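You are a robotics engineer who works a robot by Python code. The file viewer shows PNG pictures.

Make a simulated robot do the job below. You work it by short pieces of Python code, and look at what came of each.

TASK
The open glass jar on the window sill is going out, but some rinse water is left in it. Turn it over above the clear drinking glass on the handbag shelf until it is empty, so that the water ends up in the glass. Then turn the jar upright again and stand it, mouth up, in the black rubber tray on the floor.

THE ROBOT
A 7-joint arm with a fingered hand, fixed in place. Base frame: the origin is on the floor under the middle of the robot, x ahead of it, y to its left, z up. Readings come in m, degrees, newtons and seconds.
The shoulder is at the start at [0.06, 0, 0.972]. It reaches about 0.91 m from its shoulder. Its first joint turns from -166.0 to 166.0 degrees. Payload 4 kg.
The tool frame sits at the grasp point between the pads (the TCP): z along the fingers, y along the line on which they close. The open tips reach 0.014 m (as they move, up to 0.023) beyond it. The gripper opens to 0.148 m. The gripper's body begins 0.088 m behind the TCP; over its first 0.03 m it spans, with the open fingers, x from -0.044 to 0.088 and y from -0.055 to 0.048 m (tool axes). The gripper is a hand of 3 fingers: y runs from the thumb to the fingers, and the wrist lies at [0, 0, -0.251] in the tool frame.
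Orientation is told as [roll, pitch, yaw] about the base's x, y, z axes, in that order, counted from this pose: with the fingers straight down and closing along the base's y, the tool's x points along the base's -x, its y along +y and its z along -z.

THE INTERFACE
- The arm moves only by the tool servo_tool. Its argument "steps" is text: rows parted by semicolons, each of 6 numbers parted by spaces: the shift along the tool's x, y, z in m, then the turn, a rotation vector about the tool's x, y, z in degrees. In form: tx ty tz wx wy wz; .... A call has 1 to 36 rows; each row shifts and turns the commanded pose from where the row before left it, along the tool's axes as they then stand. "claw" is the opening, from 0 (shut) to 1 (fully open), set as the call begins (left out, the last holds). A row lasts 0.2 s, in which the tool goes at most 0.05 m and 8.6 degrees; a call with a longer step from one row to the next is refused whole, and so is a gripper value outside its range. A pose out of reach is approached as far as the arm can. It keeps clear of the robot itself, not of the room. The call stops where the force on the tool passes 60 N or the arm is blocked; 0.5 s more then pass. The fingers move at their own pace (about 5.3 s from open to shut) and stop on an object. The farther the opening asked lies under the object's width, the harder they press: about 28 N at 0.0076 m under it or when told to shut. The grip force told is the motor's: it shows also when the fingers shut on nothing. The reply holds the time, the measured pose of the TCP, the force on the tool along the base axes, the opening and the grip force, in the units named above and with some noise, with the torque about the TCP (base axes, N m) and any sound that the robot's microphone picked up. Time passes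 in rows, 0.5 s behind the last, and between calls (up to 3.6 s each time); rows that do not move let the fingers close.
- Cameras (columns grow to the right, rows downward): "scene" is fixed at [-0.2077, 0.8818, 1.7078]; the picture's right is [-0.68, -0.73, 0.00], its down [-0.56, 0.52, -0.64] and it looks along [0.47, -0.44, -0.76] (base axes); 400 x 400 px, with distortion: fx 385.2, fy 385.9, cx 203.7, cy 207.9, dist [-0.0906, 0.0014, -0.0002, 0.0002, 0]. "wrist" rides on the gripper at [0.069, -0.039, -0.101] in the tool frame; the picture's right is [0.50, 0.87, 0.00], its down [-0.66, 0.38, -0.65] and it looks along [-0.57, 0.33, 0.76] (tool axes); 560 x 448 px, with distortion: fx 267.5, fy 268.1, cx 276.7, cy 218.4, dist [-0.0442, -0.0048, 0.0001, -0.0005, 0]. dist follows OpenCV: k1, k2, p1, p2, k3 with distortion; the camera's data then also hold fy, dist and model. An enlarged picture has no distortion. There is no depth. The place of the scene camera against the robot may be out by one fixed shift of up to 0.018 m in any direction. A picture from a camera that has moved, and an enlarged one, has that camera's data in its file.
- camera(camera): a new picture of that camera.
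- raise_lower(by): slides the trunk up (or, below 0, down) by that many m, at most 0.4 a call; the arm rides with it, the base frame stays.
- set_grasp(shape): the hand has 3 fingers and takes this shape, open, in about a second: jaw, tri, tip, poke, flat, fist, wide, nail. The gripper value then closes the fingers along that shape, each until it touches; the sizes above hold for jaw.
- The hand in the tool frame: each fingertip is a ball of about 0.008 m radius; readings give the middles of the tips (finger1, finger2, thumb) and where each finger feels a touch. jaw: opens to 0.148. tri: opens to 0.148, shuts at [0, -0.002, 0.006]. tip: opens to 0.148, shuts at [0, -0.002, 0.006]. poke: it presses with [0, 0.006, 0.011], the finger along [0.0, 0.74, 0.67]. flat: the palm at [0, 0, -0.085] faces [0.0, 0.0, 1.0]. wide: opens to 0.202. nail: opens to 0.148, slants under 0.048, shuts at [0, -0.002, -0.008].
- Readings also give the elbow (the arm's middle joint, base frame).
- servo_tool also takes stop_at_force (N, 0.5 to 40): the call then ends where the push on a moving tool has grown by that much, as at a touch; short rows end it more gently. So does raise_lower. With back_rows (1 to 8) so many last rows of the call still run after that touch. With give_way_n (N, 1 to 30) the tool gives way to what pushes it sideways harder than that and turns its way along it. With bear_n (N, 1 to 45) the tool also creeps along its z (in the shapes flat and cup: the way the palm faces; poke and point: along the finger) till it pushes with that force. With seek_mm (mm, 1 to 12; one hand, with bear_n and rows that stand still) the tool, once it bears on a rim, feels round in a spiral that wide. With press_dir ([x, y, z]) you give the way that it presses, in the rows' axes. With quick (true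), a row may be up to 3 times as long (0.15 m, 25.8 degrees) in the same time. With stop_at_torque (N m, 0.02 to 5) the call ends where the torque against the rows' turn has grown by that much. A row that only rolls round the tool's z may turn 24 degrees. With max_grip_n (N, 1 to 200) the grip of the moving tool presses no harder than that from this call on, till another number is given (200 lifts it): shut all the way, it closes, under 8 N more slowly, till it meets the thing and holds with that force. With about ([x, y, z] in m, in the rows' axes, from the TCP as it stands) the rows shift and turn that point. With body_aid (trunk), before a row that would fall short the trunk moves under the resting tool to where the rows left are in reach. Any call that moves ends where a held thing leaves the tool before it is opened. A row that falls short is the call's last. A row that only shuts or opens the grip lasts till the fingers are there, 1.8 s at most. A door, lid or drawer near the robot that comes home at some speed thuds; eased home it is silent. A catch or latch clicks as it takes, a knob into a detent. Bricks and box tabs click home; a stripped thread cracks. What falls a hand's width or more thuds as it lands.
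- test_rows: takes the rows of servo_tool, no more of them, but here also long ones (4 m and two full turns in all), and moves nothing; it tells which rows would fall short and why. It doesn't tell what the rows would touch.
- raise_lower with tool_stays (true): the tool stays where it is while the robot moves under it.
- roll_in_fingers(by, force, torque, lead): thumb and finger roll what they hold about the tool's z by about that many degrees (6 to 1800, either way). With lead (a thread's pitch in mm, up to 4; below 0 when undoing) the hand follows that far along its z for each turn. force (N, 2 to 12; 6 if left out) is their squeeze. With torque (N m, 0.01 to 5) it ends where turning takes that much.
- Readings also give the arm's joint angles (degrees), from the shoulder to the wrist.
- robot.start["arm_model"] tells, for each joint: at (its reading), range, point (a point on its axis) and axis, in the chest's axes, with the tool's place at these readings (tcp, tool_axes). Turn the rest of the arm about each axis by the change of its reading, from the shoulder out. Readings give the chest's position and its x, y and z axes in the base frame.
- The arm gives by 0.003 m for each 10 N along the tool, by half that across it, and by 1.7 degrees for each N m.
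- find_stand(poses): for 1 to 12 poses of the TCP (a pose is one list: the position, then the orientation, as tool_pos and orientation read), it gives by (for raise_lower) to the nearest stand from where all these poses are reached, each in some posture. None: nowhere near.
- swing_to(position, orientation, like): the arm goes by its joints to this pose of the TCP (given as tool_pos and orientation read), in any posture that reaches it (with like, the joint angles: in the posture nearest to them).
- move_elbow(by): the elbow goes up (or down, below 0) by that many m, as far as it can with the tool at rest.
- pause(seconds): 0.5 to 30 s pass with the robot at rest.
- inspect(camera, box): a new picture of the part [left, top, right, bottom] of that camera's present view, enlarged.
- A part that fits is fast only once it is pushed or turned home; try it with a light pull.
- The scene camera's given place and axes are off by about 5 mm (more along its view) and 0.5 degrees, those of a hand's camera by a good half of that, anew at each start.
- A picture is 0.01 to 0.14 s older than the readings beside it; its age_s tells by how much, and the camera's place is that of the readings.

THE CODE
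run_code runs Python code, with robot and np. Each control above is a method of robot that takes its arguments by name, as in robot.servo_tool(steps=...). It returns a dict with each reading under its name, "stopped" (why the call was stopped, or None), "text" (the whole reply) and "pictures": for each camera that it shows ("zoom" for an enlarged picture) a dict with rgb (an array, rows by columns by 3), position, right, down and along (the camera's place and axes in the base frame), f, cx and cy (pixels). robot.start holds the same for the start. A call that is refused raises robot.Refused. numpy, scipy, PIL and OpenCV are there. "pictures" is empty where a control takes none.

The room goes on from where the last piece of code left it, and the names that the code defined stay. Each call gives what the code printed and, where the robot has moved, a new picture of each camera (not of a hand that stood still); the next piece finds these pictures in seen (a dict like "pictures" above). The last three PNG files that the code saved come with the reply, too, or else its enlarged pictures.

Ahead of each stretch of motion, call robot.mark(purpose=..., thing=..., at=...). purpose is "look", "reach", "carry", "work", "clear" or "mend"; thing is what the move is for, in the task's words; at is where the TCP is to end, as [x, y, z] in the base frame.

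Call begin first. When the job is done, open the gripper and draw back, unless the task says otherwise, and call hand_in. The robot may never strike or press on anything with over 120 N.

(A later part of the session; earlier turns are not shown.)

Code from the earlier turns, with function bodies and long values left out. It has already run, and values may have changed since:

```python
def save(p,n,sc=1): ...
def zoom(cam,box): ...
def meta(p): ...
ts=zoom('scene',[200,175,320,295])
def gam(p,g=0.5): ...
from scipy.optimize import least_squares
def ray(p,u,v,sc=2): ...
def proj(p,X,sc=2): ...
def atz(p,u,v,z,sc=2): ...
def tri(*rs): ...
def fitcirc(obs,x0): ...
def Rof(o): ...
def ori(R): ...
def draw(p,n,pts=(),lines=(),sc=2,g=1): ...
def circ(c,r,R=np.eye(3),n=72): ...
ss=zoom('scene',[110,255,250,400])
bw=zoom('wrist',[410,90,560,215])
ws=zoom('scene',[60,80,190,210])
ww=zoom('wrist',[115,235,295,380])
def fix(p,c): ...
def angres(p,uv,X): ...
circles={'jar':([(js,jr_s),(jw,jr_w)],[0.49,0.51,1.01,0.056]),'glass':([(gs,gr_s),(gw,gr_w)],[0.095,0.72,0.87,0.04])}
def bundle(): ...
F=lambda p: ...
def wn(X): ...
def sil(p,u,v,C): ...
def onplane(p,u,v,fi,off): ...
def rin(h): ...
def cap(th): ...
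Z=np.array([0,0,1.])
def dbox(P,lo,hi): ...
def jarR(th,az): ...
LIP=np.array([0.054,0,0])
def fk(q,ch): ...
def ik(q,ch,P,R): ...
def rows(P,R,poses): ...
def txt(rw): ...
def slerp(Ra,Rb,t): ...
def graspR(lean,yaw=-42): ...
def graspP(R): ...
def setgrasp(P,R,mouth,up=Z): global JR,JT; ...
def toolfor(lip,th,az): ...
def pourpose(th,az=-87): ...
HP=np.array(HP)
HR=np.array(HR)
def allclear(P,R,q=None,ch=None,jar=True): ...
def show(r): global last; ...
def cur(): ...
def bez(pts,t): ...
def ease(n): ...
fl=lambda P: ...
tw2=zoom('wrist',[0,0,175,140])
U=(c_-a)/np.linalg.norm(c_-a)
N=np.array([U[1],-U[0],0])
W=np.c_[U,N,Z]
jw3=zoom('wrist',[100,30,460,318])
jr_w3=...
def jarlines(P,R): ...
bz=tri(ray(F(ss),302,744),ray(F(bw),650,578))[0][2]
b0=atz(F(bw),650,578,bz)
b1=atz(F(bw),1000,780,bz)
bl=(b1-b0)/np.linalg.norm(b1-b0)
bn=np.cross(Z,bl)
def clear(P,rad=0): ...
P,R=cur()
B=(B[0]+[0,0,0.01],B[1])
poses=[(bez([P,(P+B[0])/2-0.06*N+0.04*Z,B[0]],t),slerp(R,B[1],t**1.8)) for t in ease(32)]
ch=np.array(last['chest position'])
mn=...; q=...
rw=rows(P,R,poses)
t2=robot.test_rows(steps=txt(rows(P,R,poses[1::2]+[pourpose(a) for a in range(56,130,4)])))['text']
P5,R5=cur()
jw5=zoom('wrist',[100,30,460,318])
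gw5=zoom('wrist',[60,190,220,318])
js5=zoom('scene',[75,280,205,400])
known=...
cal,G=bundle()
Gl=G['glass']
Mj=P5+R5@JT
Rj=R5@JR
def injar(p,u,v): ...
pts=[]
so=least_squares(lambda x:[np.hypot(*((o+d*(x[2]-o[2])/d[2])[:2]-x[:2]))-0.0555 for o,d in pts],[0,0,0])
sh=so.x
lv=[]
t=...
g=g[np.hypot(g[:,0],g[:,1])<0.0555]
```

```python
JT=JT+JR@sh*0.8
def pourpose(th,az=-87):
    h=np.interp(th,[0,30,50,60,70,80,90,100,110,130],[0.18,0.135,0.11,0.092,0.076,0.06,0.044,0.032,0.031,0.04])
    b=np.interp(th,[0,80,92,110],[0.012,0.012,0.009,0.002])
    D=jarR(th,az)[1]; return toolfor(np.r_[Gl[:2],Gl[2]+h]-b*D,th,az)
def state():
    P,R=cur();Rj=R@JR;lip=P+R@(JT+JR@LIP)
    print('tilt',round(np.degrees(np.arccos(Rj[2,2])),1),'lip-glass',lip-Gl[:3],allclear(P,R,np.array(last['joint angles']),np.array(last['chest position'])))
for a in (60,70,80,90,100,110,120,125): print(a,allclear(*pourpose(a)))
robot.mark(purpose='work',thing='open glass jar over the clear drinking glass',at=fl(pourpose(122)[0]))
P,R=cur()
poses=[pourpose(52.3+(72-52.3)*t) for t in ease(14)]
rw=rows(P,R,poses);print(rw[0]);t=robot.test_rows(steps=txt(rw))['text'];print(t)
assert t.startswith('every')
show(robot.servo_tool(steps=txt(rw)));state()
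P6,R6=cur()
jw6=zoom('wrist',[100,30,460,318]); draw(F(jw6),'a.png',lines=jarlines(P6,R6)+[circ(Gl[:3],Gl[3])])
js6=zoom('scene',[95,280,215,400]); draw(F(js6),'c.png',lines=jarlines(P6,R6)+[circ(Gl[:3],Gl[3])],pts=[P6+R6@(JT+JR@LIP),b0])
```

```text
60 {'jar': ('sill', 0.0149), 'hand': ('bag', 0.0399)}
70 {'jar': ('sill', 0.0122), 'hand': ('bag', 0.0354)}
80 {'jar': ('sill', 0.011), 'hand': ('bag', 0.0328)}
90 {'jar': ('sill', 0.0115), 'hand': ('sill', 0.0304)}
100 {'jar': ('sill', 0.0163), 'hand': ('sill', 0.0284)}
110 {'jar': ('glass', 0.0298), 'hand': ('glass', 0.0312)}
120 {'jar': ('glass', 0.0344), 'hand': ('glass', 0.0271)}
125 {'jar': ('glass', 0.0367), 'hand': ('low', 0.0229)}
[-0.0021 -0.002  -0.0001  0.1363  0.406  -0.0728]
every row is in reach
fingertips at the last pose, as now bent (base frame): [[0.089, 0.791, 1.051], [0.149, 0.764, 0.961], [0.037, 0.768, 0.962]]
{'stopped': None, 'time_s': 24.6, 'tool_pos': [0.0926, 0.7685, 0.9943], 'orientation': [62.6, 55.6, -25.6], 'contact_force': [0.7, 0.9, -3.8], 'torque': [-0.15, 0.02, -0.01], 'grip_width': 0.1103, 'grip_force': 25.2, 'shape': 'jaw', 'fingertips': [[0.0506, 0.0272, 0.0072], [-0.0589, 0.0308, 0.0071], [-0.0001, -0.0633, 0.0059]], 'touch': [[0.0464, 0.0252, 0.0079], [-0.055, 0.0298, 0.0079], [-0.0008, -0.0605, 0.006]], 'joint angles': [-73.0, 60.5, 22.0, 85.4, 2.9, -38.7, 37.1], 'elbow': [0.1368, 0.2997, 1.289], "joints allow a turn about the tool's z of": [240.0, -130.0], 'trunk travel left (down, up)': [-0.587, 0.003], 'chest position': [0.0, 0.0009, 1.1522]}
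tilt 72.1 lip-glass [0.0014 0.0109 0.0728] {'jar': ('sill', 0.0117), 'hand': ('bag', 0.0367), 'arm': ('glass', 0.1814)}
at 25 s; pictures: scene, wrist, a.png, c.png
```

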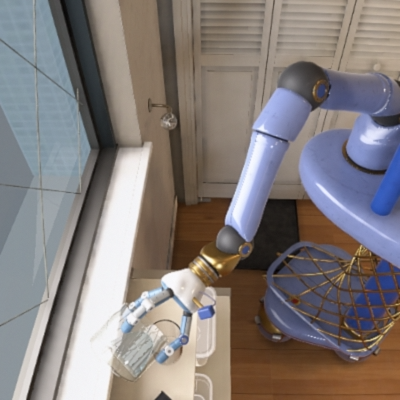

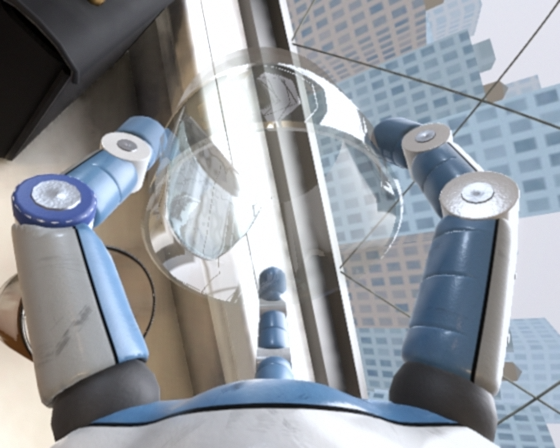

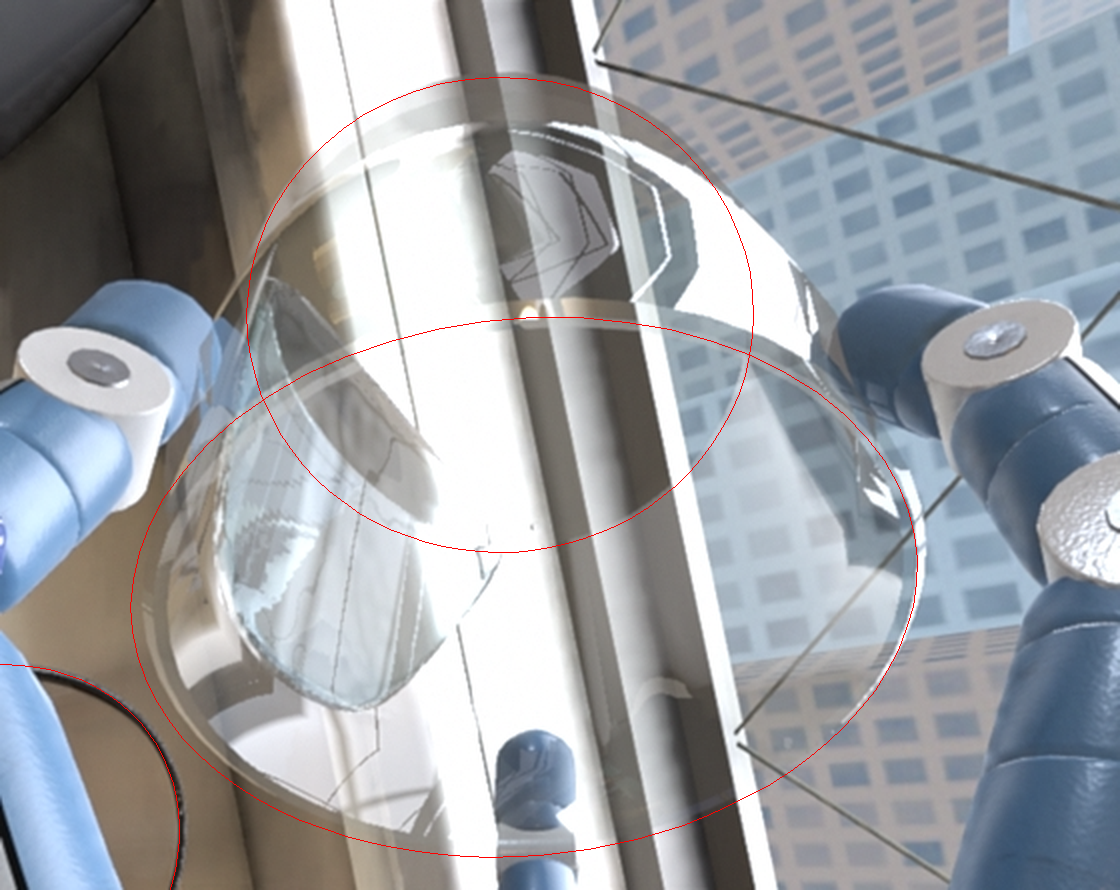

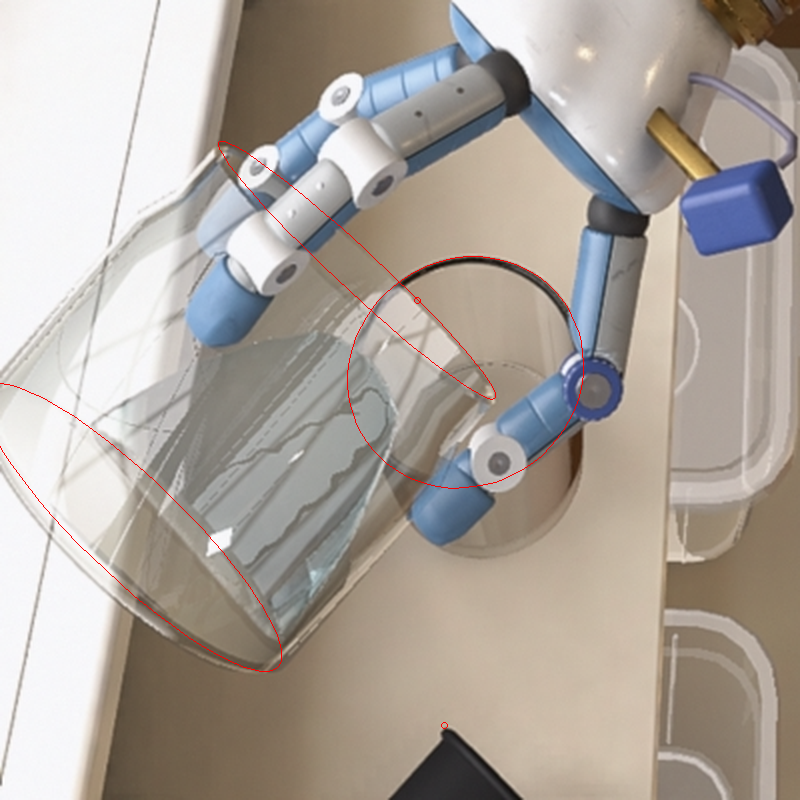

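```python
a1=np.interp(np.arange(1,37),[0,1,4,33,36],[72,72.7,76.5,97,100])
p1=[pourpose(a) for a in a1]; p2=[pourpose(100+23*t) for t in ease(13)]; p2+= [p2[-1]]*8
c0=pourpose(72)
t=robot.test_rows(steps=txt(rows(*c0,p1[1::2]+p2[:13])))['text'];print(t)
assert t.startswith('every')
r1=show(robot.servo_tool(steps=txt(rows(*c0,p1))));state()
if r1['pictures']:
    save(r1['pictures']['wrist'],'a.png',2)
if r1['stopped'] is None:
    show(robot.servo_tool(steps=txt(rows(*p1[-1],p2))));state()
jw7=zoom('wrist',[0,20,530,444]); save(jw7,'b.png',2)
js7=zoom('scene',[95,270,225,400]); save(js7,'c.png',2)
```

```text
every row is in reach
fingertips at the last pose, as now bent (base frame): [[0.095, 0.68, 1.023], [0.15, 0.734, 0.944], [0.039, 0.733, 0.953]]
{'stopped': None, 'time_s': 32.6, 'tool_pos': [0.0947, 0.7363, 0.9651], 'orientation': [115.1, 59.0, 19.5], 'contact_force': [0.7, -0.4, -3.6], 'torque': [-0.13, 0.03, -0.01], 'grip_width': 0.1104, 'grip_force': 25.4, 'shape': 'jaw', 'fingertips': [[0.0517, 0.0267, 0.007], [-0.0589, 0.0308, 0.0071], [-0.0001, -0.0633, 0.0059]], 'touch': [[0.0493, 0.025, 0.0076], [-0.0551, 0.0281, 0.0082], [-0.0016, -0.0597, 0.0054]], 'joint angles': [-71.3, 79.3, 22.6, 81.7, -16.1, -78.2, 45.1], 'elbow': [0.1549, 0.3242, 1.1828], "joints allow a turn about the tool's z of": [170.0, -170.0], 'trunk travel left (down, up)': [-0.587, 0.003], 'chest position': [0.0, 0.0009, 1.1522]}
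tilt 99.9 lip-glass [0.002  0.0048 0.0311] {'jar': ('sill', 0.0149), 'hand': ('sill', 0.0268), 'arm': ('shelf', 0.0966)}
{'stopped': None, 'time_s': 37.3, 'tool_pos': [0.0956, 0.7087, 0.9723], 'orientation': [148.7, 47.2, 46.7], 'contact_force': [-0.5, 0.6, -3.1], 'mean force': [-0.11, -0.04, -3.12], 'torque': [-0.13, 0.02, -0.02], 'grip_width': 0.1104, 'grip_force': 25.0, 'shape': 'jaw', 'fingertips': [[0.0517, 0.0267, 0.007], [-0.0589, 0.0308, 0.0071], [-0.0001, -0.0633, 0.0059]], 'touch': [[0.048, 0.0257, 0.0079], [-0.0543, 0.0299, 0.0083], [-0.0008, -0.06, 0.0062]], 'joint angles': [-74.2, 94.7, 22.3, 62.8, -24.0, -97.6, 49.8], 'elbow': [0.1373, 0.3245, 1.0903], "joints allow a turn about the tool's z of": [140.0, -250.0], 'trunk travel left (down, up)': [-0.587, 0.003], 'chest position': [0.0, 0.0008, 1.1522]}
tilt 122.9 lip-glass [0.0014 0.0013 0.0383] {'jar': ('glass', 0.0372), 'hand': ('glass', 0.0264), 'arm': ('low', 0.0263)}
at 37 s; pictures: scene, wrist, b.png, c.png
```

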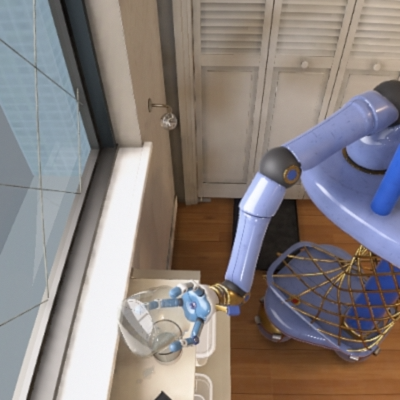

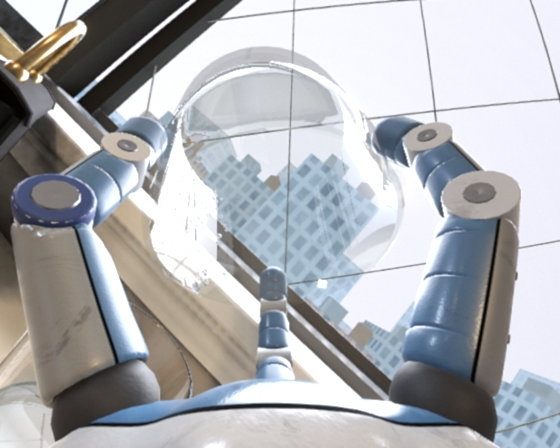

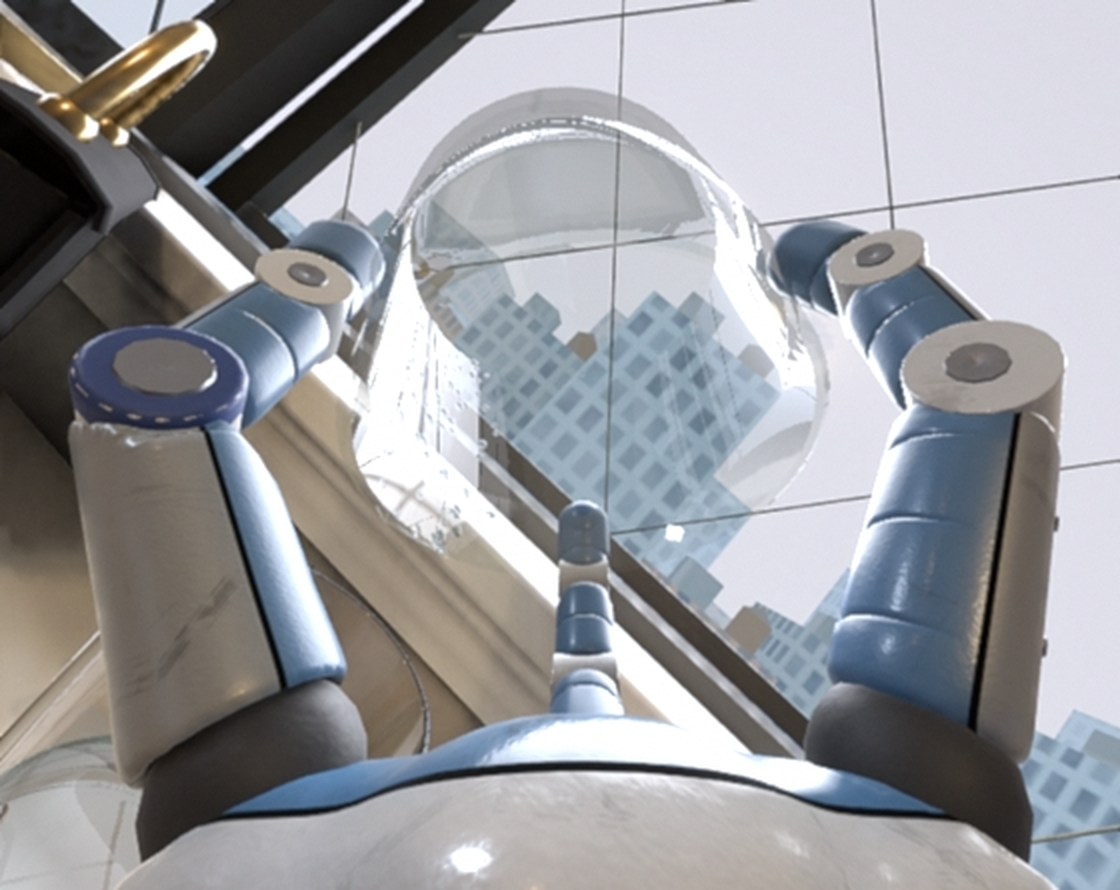

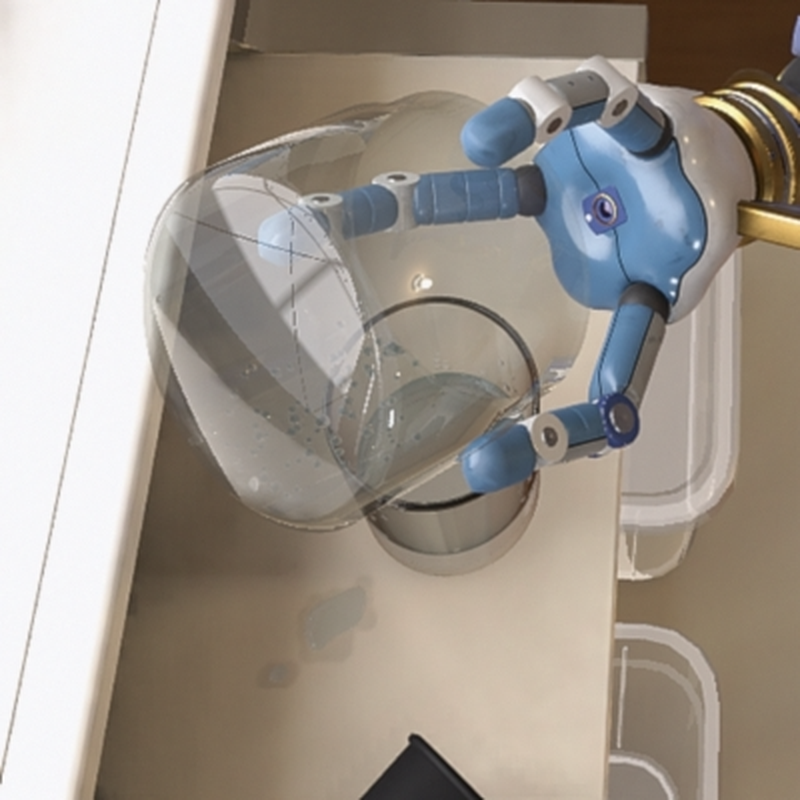

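```python
jw8=zoom('wrist',[135,170,305,306]); save(jw8,'b.png',2)
js8=zoom('scene',[125,315,200,390]); save(js8,'c.png',2)
if r1['pictures']: save(r1['pictures']['wrist'],'a.png',2)
for uv in [(307,645),(365,590),(318,610),(345,630),(277,674)]: print(atz(F(js7),*uv,0.785)-Gl[:3])
```

```text
[-0.0087  0.0777 -0.0899]
[-0.0078  0.049  -0.0899]
[-0.0014  0.0668 -0.0899]
[-0.0143  0.0637 -0.0899]
[-0.0093  0.0923 -0.0899]
at 37 s; pictures: b.png, c.png
```

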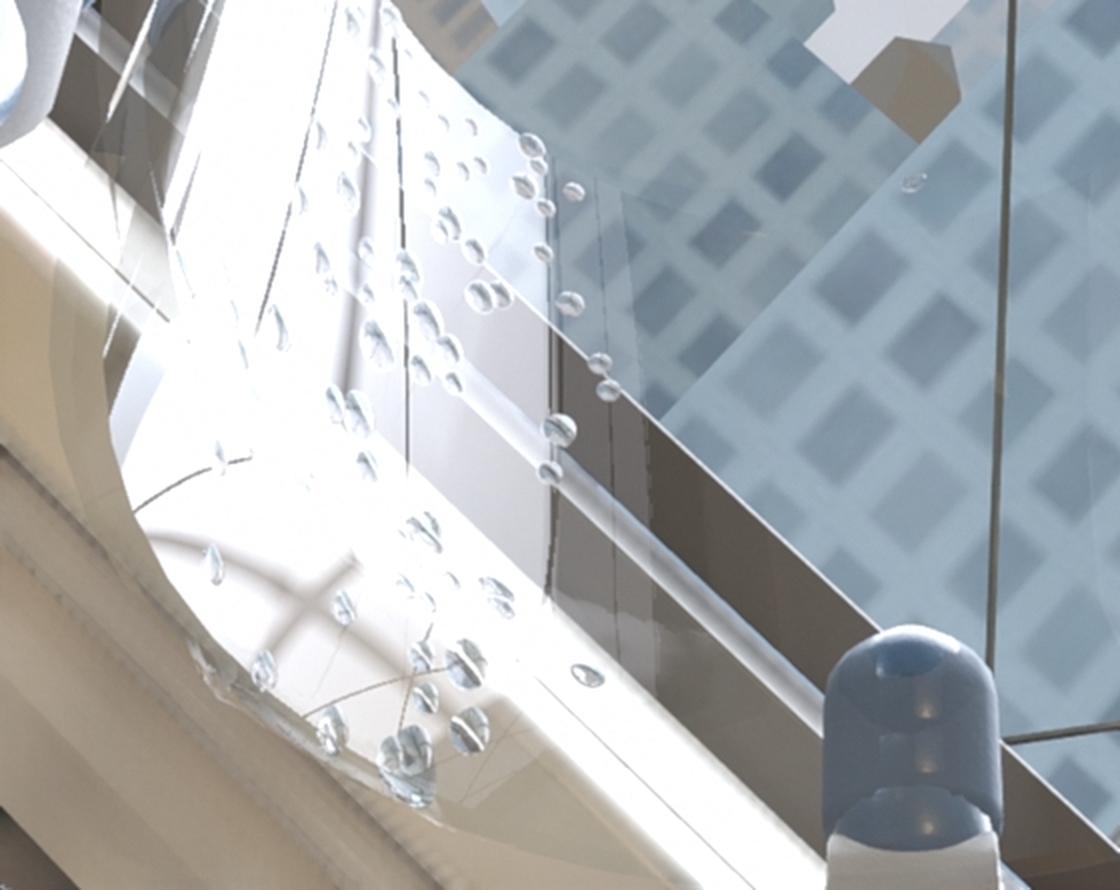

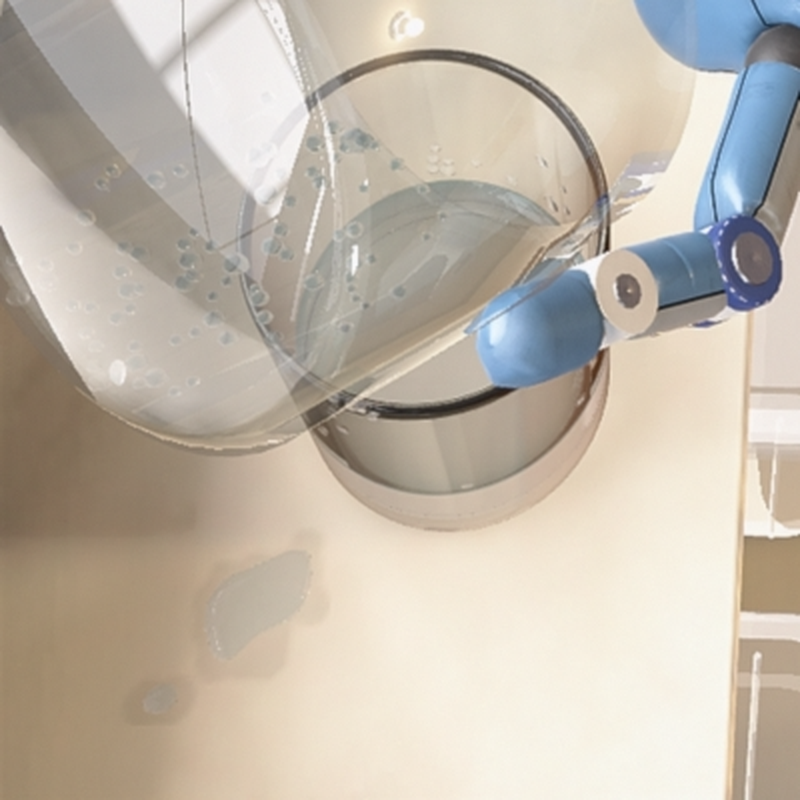

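```python
hook=tri(ray(F(ws),670,264),ray(F(ww),100,262));print(hook,wn(hook[0]));hook=hook[0]
for uv in [(226,156),(207,605),(520,630),(660,430)]: print(wn(atz(F(ts),*uv,0.03)))
for uv in [(72,10),(72,590),(425,0),(730,640)]: print(wn(atz(F(tw2),*uv,0.03)))
spot=-0.45*U+0.2*N;print(spot)
Pc,Rc=p2[-1]
def toolR(th,az): return jarR(th,az)[0]@JR.T
M=np.array([0.25,0.40,1.0]);Rt=toolR(0,-130)
Pt=spot+[0,0,0.099+0.005]-Rt@JT; print('set-down TCP',Pt)
T=Pt+[0,0,0.47]
pa=[(bez([Pc,Pc+[0,0,0.07],Pc+[-0.015,-0.08,0.06],[0.12,0.50,1.03],M],t),toolR(123*(1-t),-87-13*t**3)) for t in ease(28)]
pb=[(bez([M,[0.44,0.27,0.96],[0.50,0.0,0.80],T+[0.005,0.02,0.1],T],t),slerp(pa[-1][1],Rt,t)) for t in ease(30)]
q=np.array(last['joint angles']);ch=np.array(last['chest position'])
for i,(p,r) in enumerate(pa+pb):
    q,e=ik(q,ch,p,r);c=allclear(p,r,q,ch);H=HP@r.T+p
    if i%2: print(p,q.round(0),c,'hook',round((np.linalg.norm(H-hook,axis=1)-HR).min()-0.025,3))
for pp_,ps in (((Pc,Rc),pa),(pa[-1],pb)):
    rw=rows(*pp_,ps);print(np.linalg.norm(rw[:,:3],axis=1).max(),np.linalg.norm(rw[:,3:],axis=1).max())
print(robot.test_rows(steps=txt(rows(Pc,Rc,(pa+pb)[1::2]+[(Pt+[0,0,0.39],Rt)])))['text'])
```

```text
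(array([0.5742, 0.302 , 0.9641]), [0.0038, 0.0038]) [-0.192   0.6197  0.9641]
[-0.7179  0.3582  0.03  ]
[-0.2611  0.3796  0.03  ]
[-0.2471  0.144   0.03  ]
[-0.4357  0.0155  0.03  ]
[-0.3516  0.0193  0.03  ]
[-0.7097  0.0001  0.03  ]
[-0.2474  0.1728  0.03  ]
[-0.5239  0.3688  0.03  ]
[ 0.4595 -0.1771  0.    ]
set-down TCP [ 0.4591 -0.174   0.082 ]
[0.0936 0.7092 0.9748] [-74.  93.  22.  66. -24. -97.  49.] {'jar': ('glass', 0.0394), 'hand': ('glass', 0.03), 'arm': ('low', 0.0353)} hook 0.467
[0.0934 0.7079 0.9849] [-72.  87.  22.  75. -22. -95.  47.] {'jar': ('glass', 0.0488), 'hand': ('glass', 0.0457), 'arm': ('low', 0.0651)} hook 0.456
[0.0928 0.7028 0.9977] [-70.  79.  23.  87. -19. -90.  44.] {'jar': ('glass', 0.0614), 'hand': ('glass', 0.0666), 'arm': ('shelf', 0.1044)} hook 0.443
[0.0923 0.6915 1.01  ] [-68.  69.  24.  99. -14. -83.  42.] {'jar': ('sill', 0.0697), 'hand': ('sill', 0.0827), 'arm': ('shelf', 0.1557)} hook 0.433
[0.0928 0.6719 1.0195] [-65.  59.  26. 109.  -7. -72.  40.] {'jar': ('sill', 0.0782), 'hand': ('sill', 0.1006), 'arm': ('shelf', 0.2141)} hook 0.43
[0.0962 0.6436 1.0253] [-64.  47.  28. 117.   1. -58.  38.] {'jar': ('glass', 0.0734), 'hand': ('glass', 0.1152), 'arm': ('shelf', 0.2732)} hook 0.434
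[0.1044 0.6076 1.0274] [-63.  36.  28. 122.  10. -41.  35.] {'jar': ('glass', 0.075), 'hand': ('glass', 0.1325), 'arm': ('shelf', 0.3268)} hook 0.443
[0.1189 0.5666 1.0264] [-64.  27.  23. 124.  21. -23.  29.] {'jar': ('glass', 0.109), 'hand': ('glass', 0.1602), 'arm': ('shelf', 0.3701)} hook 0.422
[0.1401 0.5241 1.023 ] [-80.  20.   3. 123.  40.  -3.  15.] {'jar': ('sill', 0.1337), 'hand': ('sill', 0.1846), 'arm': ('sill', 0.3889)} hook 0.386
[0.1667 0.4838 1.0179] [-102.   20.  -27.  121.   30.   15.   27.] {'jar': ('sill', 0.1414), 'hand': ('sill', 0.1942), 'arm': ('sill', 0.3915)} hook 0.346
[0.1958 0.4492 1.012 ] [-104.   22.  -35.  118.   23.   27.   31.] {'jar': ('sill', 0.1464), 'hand': ('sill', 0.184), 'arm': ('jamb', 0.3625)} hook 0.309
[0.2228 0.4226 1.0061] [-102.   25.  -38.  114.   20.   36.   31.] {'jar': ('sill', 0.149), 'hand': ('sill', 0.1737), 'arm': ('jamb', 0.3332)} hook 0.276
[0.2425 0.4059 1.0017] [-100.   27.  -39.  112.   19.   42.   31.] {'jar': ('shelf', 0.1494), 'hand': ('sill', 0.1659), 'arm': ('jamb', 0.3108)} hook 0.253
[0.25 0.4  1.  ] [-99.  28. -39. 111.  19.  44.  31.] {'jar': ('sill', 0.1497), 'hand': ('sill', 0.1629), 'arm': ('jamb', 0.3021)} hook 0.245
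[0.2596 0.3932 0.9978] [-97.  28. -39. 111.  19.  43.  29.] {'jar': ('sill', 0.1474), 'hand': ('sill', 0.1599), 'arm': ('jamb', 0.2928)} hook 0.234
[0.2851 0.3729 0.9906] [-93.  28. -39. 113.  20.  42.  25.] {'jar': ('sill', 0.143), 'hand': ('sill', 0.1526), 'arm': ('jamb', 0.2686)} hook 0.206
[0.3208 0.338  0.9762] [-86.  28. -38. 116.  22.  38.  18.] {'jar': ('sill', 0.1419), 'hand': ('sill', 0.1451), 'arm': ('jamb', 0.2388)} hook 0.17
[0.3601 0.2882 0.9525] [-76.  29. -36. 119.  26.  34.   9.] {'jar': ('sill', 0.1492), 'hand': ('sill', 0.1436), 'arm': ('jamb', 0.2168)} hook 0.141
[0.3974 0.2255 0.9189] [-62.  32. -32. 122.  31.  27.  -4.] {'jar': ('sill', 0.1672), 'hand': ('sill', 0.156), 'arm': ('jamb', 0.2175)} hook 0.122
[0.4282 0.1539 0.876 ] [-45.  37. -24. 124.  38.  20. -20.] {'jar': ('sill', 0.1973), 'hand': ('sill', 0.1815), 'arm': ('jamb', 0.2441)} hook 0.124
[0.4503 0.0794 0.8263] [-24.  43. -14. 123.  44.  12. -34.] {'jar': ('sill', 0.2509), 'hand': ('sill', 0.2271), 'arm': ('jamb', 0.2803)} hook 0.177
[0.4632 0.0086 0.7733] [ -6.  51.  -5. 119.  45.   6. -45.] {'jar': ('door', 0.2766), 'hand': ('door', 0.2613), 'arm': ('door', 0.2967)} hook 0.24
[ 0.4684 -0.053   0.7207] [  8.  60.  -0. 113.  43.   1. -51.] {'jar': ('door', 0.2294), 'hand': ('door', 0.2149), 'arm': ('door', 0.2505)} hook 0.298
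[ 0.4683 -0.1015  0.6721] [ 16.  69.   1. 106.  41.  -0. -54.] {'jar': ('door', 0.1952), 'hand': ('door', 0.1816), 'arm': ('door', 0.217)} hook 0.345
[ 0.4657 -0.1358  0.6302] [ 21.  76.   2.  98.  39.  -1. -55.] {'jar': ('door', 0.1729), 'hand': ('door', 0.1601), 'arm': ('door', 0.1954)} hook 0.383
[ 0.4626 -0.1571  0.5966] [ 24.  82.   2.  92.  39.  -0. -55.] {'jar': ('door', 0.1601), 'hand': ('door', 0.1482), 'arm': ('door', 0.1831)} hook 0.41
[ 0.4605 -0.1682  0.5721] [ 25.  86.   1.  88.  39.   0. -55.] {'jar': ('door', 0.1538), 'hand': ('door', 0.1426), 'arm': ('door', 0.1772)} hook 0.426
[ 0.4594 -0.1728  0.5572] [ 25.  89.   1.  85.  39.   1. -55.] {'jar': ('door', 0.1513), 'hand': ('door', 0.1406), 'arm': ('door', 0.175)} hook 0.435
[ 0.4591 -0.174   0.552 ] [ 25.  90.   1.  84.  40.   1. -55.] {'jar': ('door', 0.1507), 'hand': ('door', 0.1402), 'arm': ('door', 0.1744)} hook 0.437
0.02440253711086011 6.603501104678812
0.04615559200450379 1.4977777777777772
every row is in reach
fingertips at the last pose, as now bent (base frame): [[0.495, -0.128, 0.467], [0.48, -0.238, 0.467], [0.397, -0.163, 0.459]]
at 37 s; pictures: scene, wrist
```

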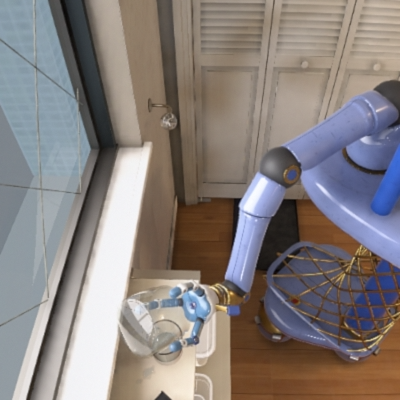

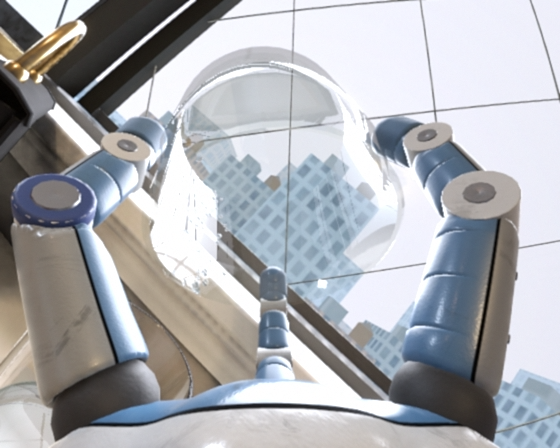

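```python
spot=-0.46*U+0.22*N
Rt=toolR(0,-140);Pt=spot+[0,0,0.099+0.005]-Rt@JT;T=Pt+[0,0,0.47]
pa=[]
for t in ease(28):
    p=bez([Pc,Pc+[0,0,0.07],Pc+[-0.015,-0.08,0.06],[0.12,0.52,1.03],[0.24,0.42,1.0]],t)
    az=np.degrees(np.arctan2(p[1],p[0]-0.06)-np.arctan2(Pc[1],Pc[0]-0.06))
    pa.append((p,toolR(123*(1-t),-87+az)))
pb=[(bez([pa[-1][0],[0.43,0.28,0.96],[0.50,0.0,0.80],T+[0.005,0.02,0.1],T],t),slerp(pa[-1][1],Rt,t)) for t in ease(31)]
q=np.array(last['joint angles']);mn=1
for i,(p,r) in enumerate(pa+pb):
    q,e=ik(q,ch,p,r);c=allclear(p,r,q,ch);H=HP@r.T+p
    mn=min(mn,min(v[1] for v in c.values()),(np.linalg.norm(H-hook,axis=1)-HR).min()-0.08)
    if i%6==4: print(p,q.round(0))
t=robot.test_rows(steps=txt(rows(Pc,Rc,(pa+pb)[::2]+[(Pt+[0,0,0.39],Rt)])))['text'];print(t,mn)
assert t.startswith('every') and mn>0.02
robot.mark(purpose='carry',thing='open glass jar to the black rubber tray',at=fl(Pt))
show(robot.servo_tool(steps=txt(rows(Pc,Rc,pa))));state()
if last['stopped'] is None and np.linalg.norm(cur()[0]-pa[-1][0])<0.01:
    show(robot.servo_tool(steps=txt(rows(*pa[-1],pb))));state()
print(T,ori(Rt))
gs9=zoom('scene',[125,310,205,390]); draw(F(gs9),'a.png',lines=[circ(Gl[:3],Gl[3])])
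```

```text
[0.0932 0.706  0.9912] [-71.  83.  23.  81. -21. -93.  46.]
[0.0938 0.6612 1.0229] [-65.  53.  27. 113.  -4. -65.  39.]
[0.1268 0.5569 1.0249] [-72.  24.  14. 122.  32. -12.  22.]
[0.2028 0.454  1.009 ] [-109.   27.  -42.  112.   25.   35.   36.]
[0.2423 0.4183 0.9995] [-103.   32.  -44.  107.   23.   47.   37.]
[0.3269 0.3354 0.9682] [-89.  32. -43. 115.  27.  39.  22.]
[0.4339 0.14   0.8622] [-44.  40. -26. 123.  44.  20. -17.]
[ 0.4805 -0.058   0.7109] [  4.  63.  -4. 109.  51.   4. -47.]
[ 0.483  -0.1518  0.5938] [ 17.  83.  -3.  88.  50.   4. -50.]
[ 0.4809 -0.1669  0.552 ] [ 18.  90.  -5.  80.  51.   6. -48.]
every row is in reach
fingertips at the last pose, as now bent (base frame): [[0.525, -0.128, 0.467], [0.491, -0.234, 0.468], [0.422, -0.146, 0.459]] 0.0263
{'stopped': None, 'time_s': 43.4, 'tool_pos': [0.2424, 0.4199, 0.9999], 'orientation': [5.9, -0.1, -77.5], 'contact_force': [-0.4, 0.8, -3.8], 'torque': [0.04, -0.01, 0.0], 'grip_width': 0.1102, 'grip_force': 24.6, 'shape': 'jaw', 'fingertips': [[0.0523, 0.0269, 0.0061], [-0.0576, 0.0313, 0.007], [-0.0001, -0.0633, 0.0059]], 'touch': [[0.0482, 0.0254, 0.0077], [-0.0539, 0.0302, 0.008], [-0.0007, -0.0593, 0.0064]], 'joint angles': [-100.3, 31.0, -39.7, 106.5, 20.0, 46.8, 39.4], 'elbow': [0.0504, 0.1937, 1.4267], "joints allow a turn about the tool's z of": [70.0, -280.0], 'trunk travel left (down, up)': [-0.587, 0.003], 'chest position': [0.0, 0.0007, 1.1519]}
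tilt 0.1 lip-glass [ 0.1325 -0.354   0.147 ] {'jar': ('sill', 0.1415), 'hand': ('sill', 0.1515), 'arm': ('jamb', 0.3111)}
{'stopped': None, 'time_s': 50.1, 'tool_pos': [0.481, -0.1676, 0.5511], 'orientation': [5.9, -0.4, -109.9], 'contact_force': [-0.9, -0.3, -3.4], 'torque': [0.01, -0.02, 0.01], 'grip_width': 0.1102, 'grip_force': 25.3, 'shape': 'jaw', 'fingertips': [[0.0525, 0.0282, 0.0067], [-0.0587, 0.032, 0.0072], [0.0003, -0.0635, 0.0058]], 'touch': [[0.0482, 0.0273, 0.0083], [-0.0543, 0.0301, 0.0086], [-0.0014, -0.0595, 0.0063]], 'joint angles': [19.1, 90.3, -3.0, 80.1, 33.9, 4.5, -32.7], 'elbow': [0.3752, -0.1133, 1.1147], "joints allow a turn about the tool's z of": [240.0, -230.0], 'trunk travel left (down, up)': [-0.587, 0.003], 'chest position': [-0.0009, 0.0005, 1.1517]}
tilt 0.2 lip-glass [ 0.3443 -0.9251 -0.3016] {'jar': ('door', 0.1401), 'hand': ('door', 0.135), 'arm': ('door', 0.1672)}
[ 0.4809 -0.1669  0.552 ] [   6.       -0.2    -110.1404]
at 50 s; pictures: scene, wrist, a.png
```

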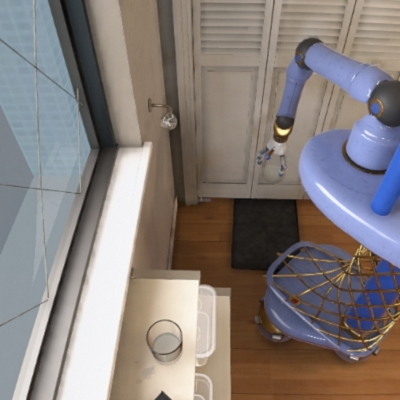

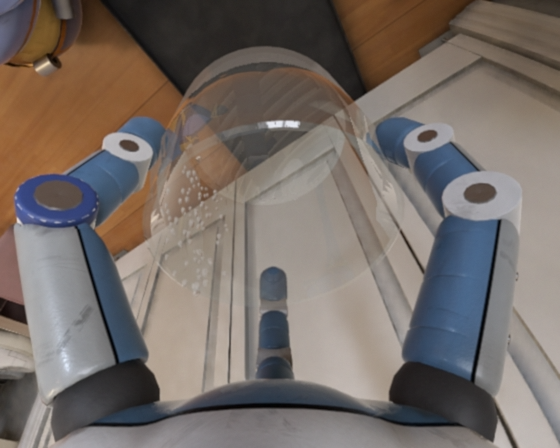

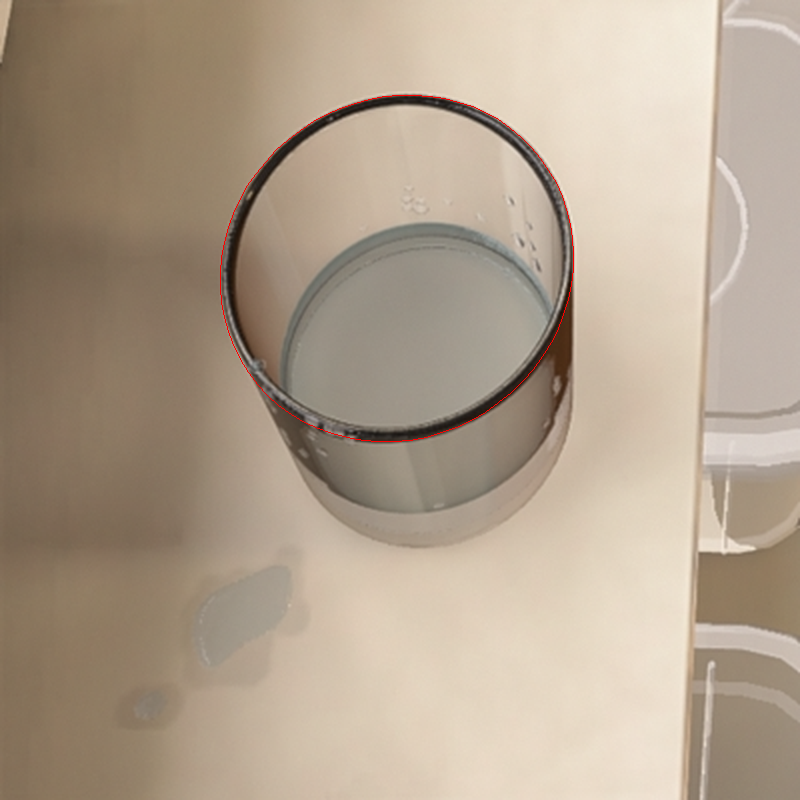

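```python
robot.mark(purpose='carry',thing='open glass jar to the black rubber tray',at=fl(Pt))
show(robot.raise_lower(by=-0.4));state()
P,R=cur();print('jar bottom',P+R@(JT+JR@[0,0,-0.099]))
ts9=zoom('scene',[205,170,315,280]); draw(F(ts9),'a.png',lines=[circ(spot+[0,0,0.005],0.058)],g=0.6)
jw9=zoom('wrist',[100,30,460,318]); draw(F(jw9),'b.png',lines=jarlines(P,R),g=0.7)
```

```text
{'stopped': None, 'time_s': 56.0, 'tool_pos': [0.4817, -0.1671, 0.1523], 'orientation': [5.9, -0.4, -109.9], 'contact_force': [0.2, 0.4, -2.9], 'torque': [0.03, 0.0, 0.05], 'grip_width': 0.1102, 'grip_force': 24.7, 'shape': 'jaw', 'fingertips': [[0.0525, 0.0282, 0.0067], [-0.0586, 0.0312, 0.0065], [0.0003, -0.0635, 0.0058]], 'touch': [[0.0482, 0.0251, 0.0083], [-0.0545, 0.0286, 0.0078], [-0.0002, -0.0595, 0.0062]], 'joint angles': [18.5, 90.2, -3.7, 80.2, 40.7, 4.8, -38.8], 'elbow': [0.3757, -0.1088, 0.7118], 'trunk travel left (down, up)': [-0.187, 0.403], 'chest position': [0.0001, -0.0005, 0.7508]}
tilt 0.2 lip-glass [ 0.345  -0.9246 -0.7004] {'jar': ('door', 0.14), 'hand': ('door', 0.1348), 'arm': ('door', 0.1657)}
jar bottom [ 0.4813 -0.1705  0.0753]
at 56 s; pictures: scene, wrist, a.png, b.png
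```

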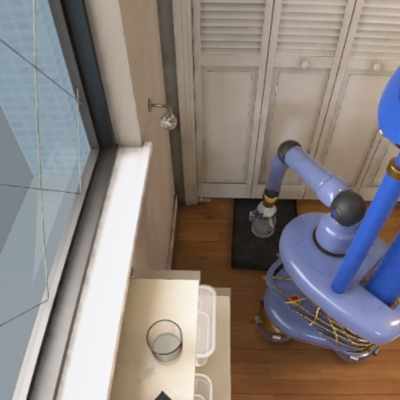

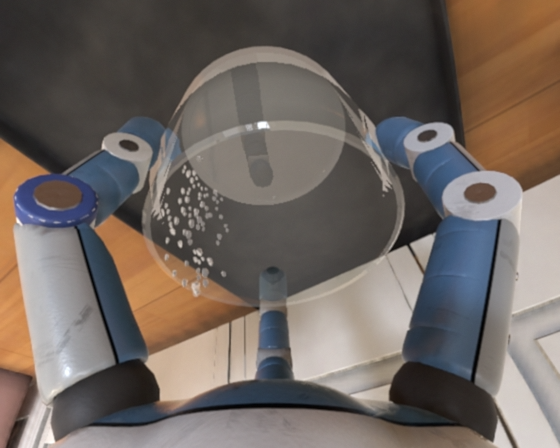

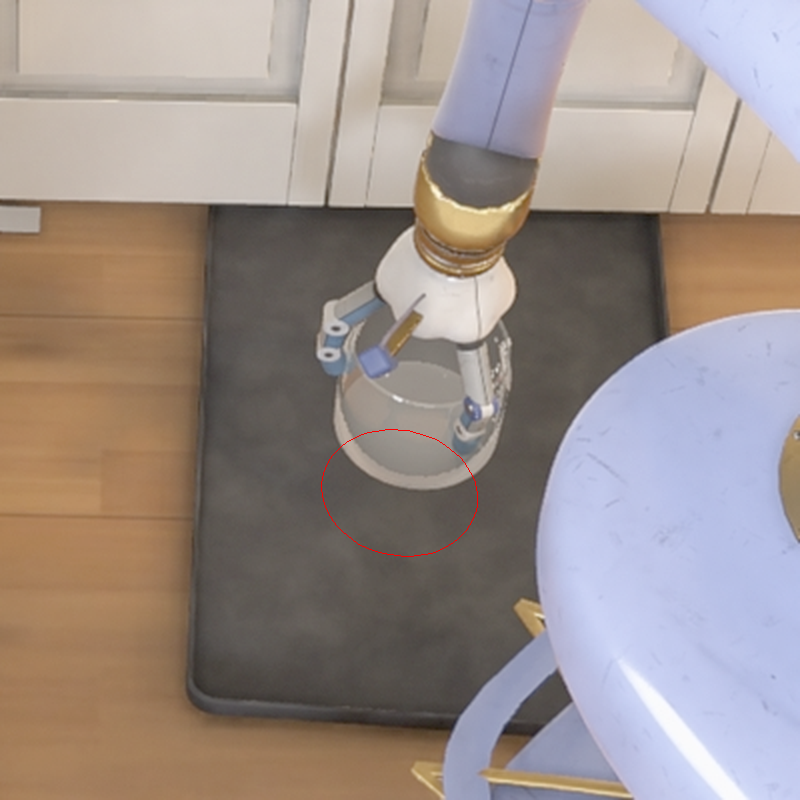

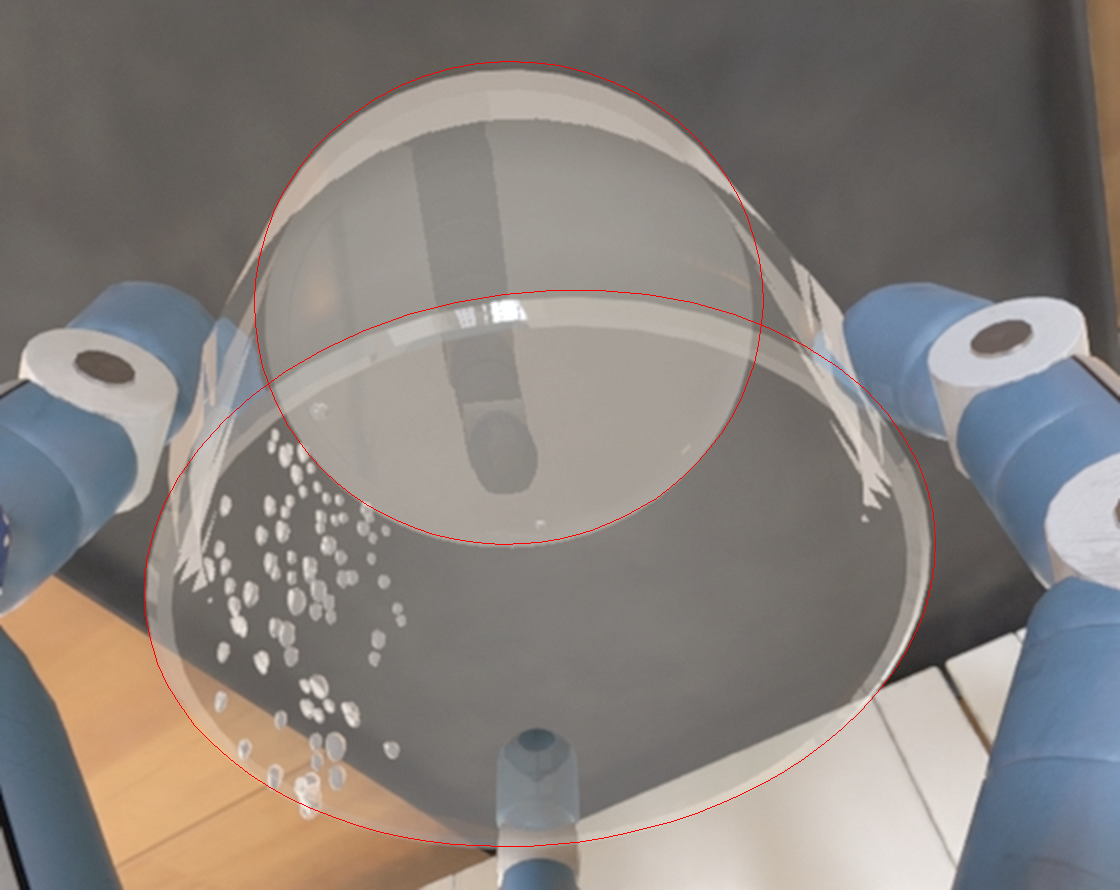

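```python
P,R=cur()
dz=np.cumsum([0.005]*10+[0.004,0.003]+[0.002]*12)
rw=rows(P,R,[(P-d*Z,R) for d in dz])
t=robot.test_rows(steps=txt(rw))['text'];print(t);assert t.startswith('every')
show(robot.servo_tool(steps=txt(rw),stop_at_force=3.5));state()
P,R=cur();print('jar bottom',P+R@(JT+JR@[0,0,-0.099]))
```

```text
every row is in reach
fingertips at the last pose, as now bent (base frame): [[0.525, -0.128, 0.065], [0.49, -0.234, 0.066], [0.422, -0.146, 0.056]]
{'stopped': "stopped in row 20: the force on the tool changed by as much as was asked; the commanded pose now lies on the row's line, as far along as the tool got", 'time_s': 60.6, 'tool_pos': [0.4816, -0.1672, 0.0828], 'orientation': [5.9, -0.3, -109.8], 'contact_force': [1.2, 0.5, -1.5], 'torque': [0.07, -0.04, -0.08], 'grip_width': 0.1102, 'grip_force': 25.0, 'shape': 'jaw', 'fingertips': [[0.0518, 0.0281, 0.0064], [-0.0578, 0.032, 0.0074], [0.0002, -0.0628, 0.0066]], 'touch': [[0.0481, 0.026, 0.0082], [-0.0536, 0.0302, 0.0077], [-0.001, -0.0589, 0.0062]], 'joint angles': [16.6, 103.6, -6.9, 63.7, 41.0, 8.9, -35.1], 'elbow': [0.3623, -0.0913, 0.6355], "joints allow a turn about the tool's z of": [230.0, -220.0], 'trunk travel left (down, up)': [-0.186, 0.404], 'chest position': [0.0001, -0.0005, 0.7507], 'stopped in row 20': "the force on the tool changed by as much as was asked; the commanded pose now lies on the row's line, as far along as the tool got"}
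tilt 0.1 lip-glass [ 0.3449 -0.9248 -0.77  ] {'jar': ('door', 0.14), 'hand': ('door', 0.1348), 'arm': ('door', 0.165)}
jar bottom [ 0.4813 -0.1704  0.0058]
at 61 s; pictures: scene, wrist
```

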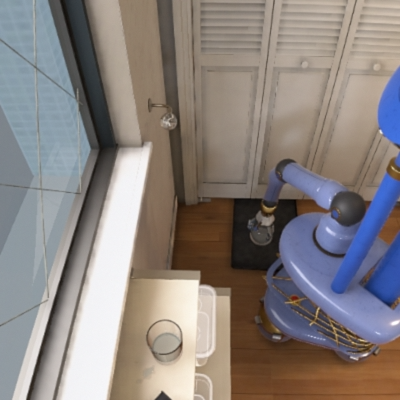

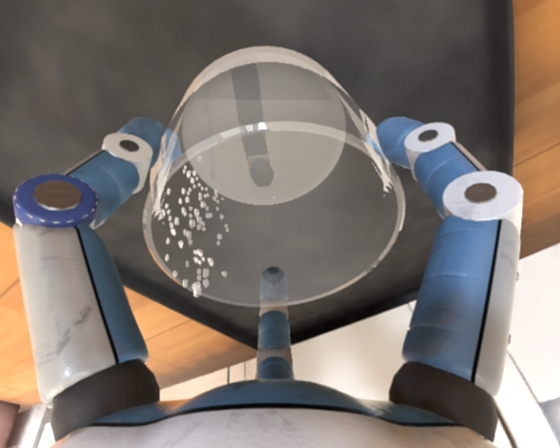

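```python
P,R=cur();Pset=P+R@JT
robot.mark(purpose='clear',thing='open glass jar',at=fl(P+0.2*Z))
show(robot.servo_tool(steps=txt(np.zeros((1,6))),claw=1))
if last['grip_width']>0.142:
    show(robot.servo_tool(steps=txt(rows(P,R,[(P+0.2*t*Z,R) for t in ease(12)]))))
ts10=zoom('scene',[215,180,305,275]); draw(F(ts10),'a.png',g=0.6)
jw10=zoom('wrist',[140,0,420,224]); draw(F(jw10),'b.png',lines=[circ(Pset,0.0555)],g=0.7)
z10=zoom('scene',[0,0,400,400]);save(z10,'c.png',2)
```

```text
{'stopped': None, 'time_s': 62.2, 'tool_pos': [0.4816, -0.1672, 0.0825], 'orientation': [6.0, -0.5, -109.9], 'contact_force': [-0.2, 0.5, 0.2], 'mean force': [-0.09, -0.17, -0.37], 'torque': [0.02, 0.03, 0.0], 'grip_width': 0.148, 'grip_force': 0.0, 'shape': 'jaw', 'fingertips': [[0.0719, 0.0406, 0.0066], [-0.0707, 0.0412, 0.0064], [-0.0001, -0.0819, 0.006]], 'joint angles': [16.4, 103.7, -7.1, 63.6, 41.0, 8.9, -34.9], 'elbow': [0.365, -0.0923, 0.6384], "joints allow a turn about the tool's z of": [230.0, -220.0], 'trunk travel left (down, up)': [-0.186, 0.404], 'chest position': [0.0, -0.0005, 0.7508]}
{'stopped': None, 'time_s': 65.3, 'tool_pos': [0.4822, -0.1673, 0.2818], 'orientation': [6.0, -0.5, -109.9], 'contact_force': [-0.3, -0.1, -0.3], 'torque': [-0.01, 0.02, 0.01], 'grip_width': 0.148, 'grip_force': 0.1, 'shape': 'jaw', 'fingertips': [[0.0719, 0.0406, 0.0066], [-0.0723, 0.0404, 0.0057], [-0.0001, -0.0819, 0.006]], 'joint angles': [17.2, 68.7, -5.1, 99.8, 37.3, 7.0, -35.8], 'elbow': [0.3725, -0.101, 0.8418], "joints allow a turn about the tool's z of": [240.0, -230.0], 'trunk travel left (down, up)': [-0.186, 0.404], 'chest position': [0.0, -0.0005, 0.7508]}
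at 65 s; pictures: scene, wrist, a.png, b.png, c.png
```

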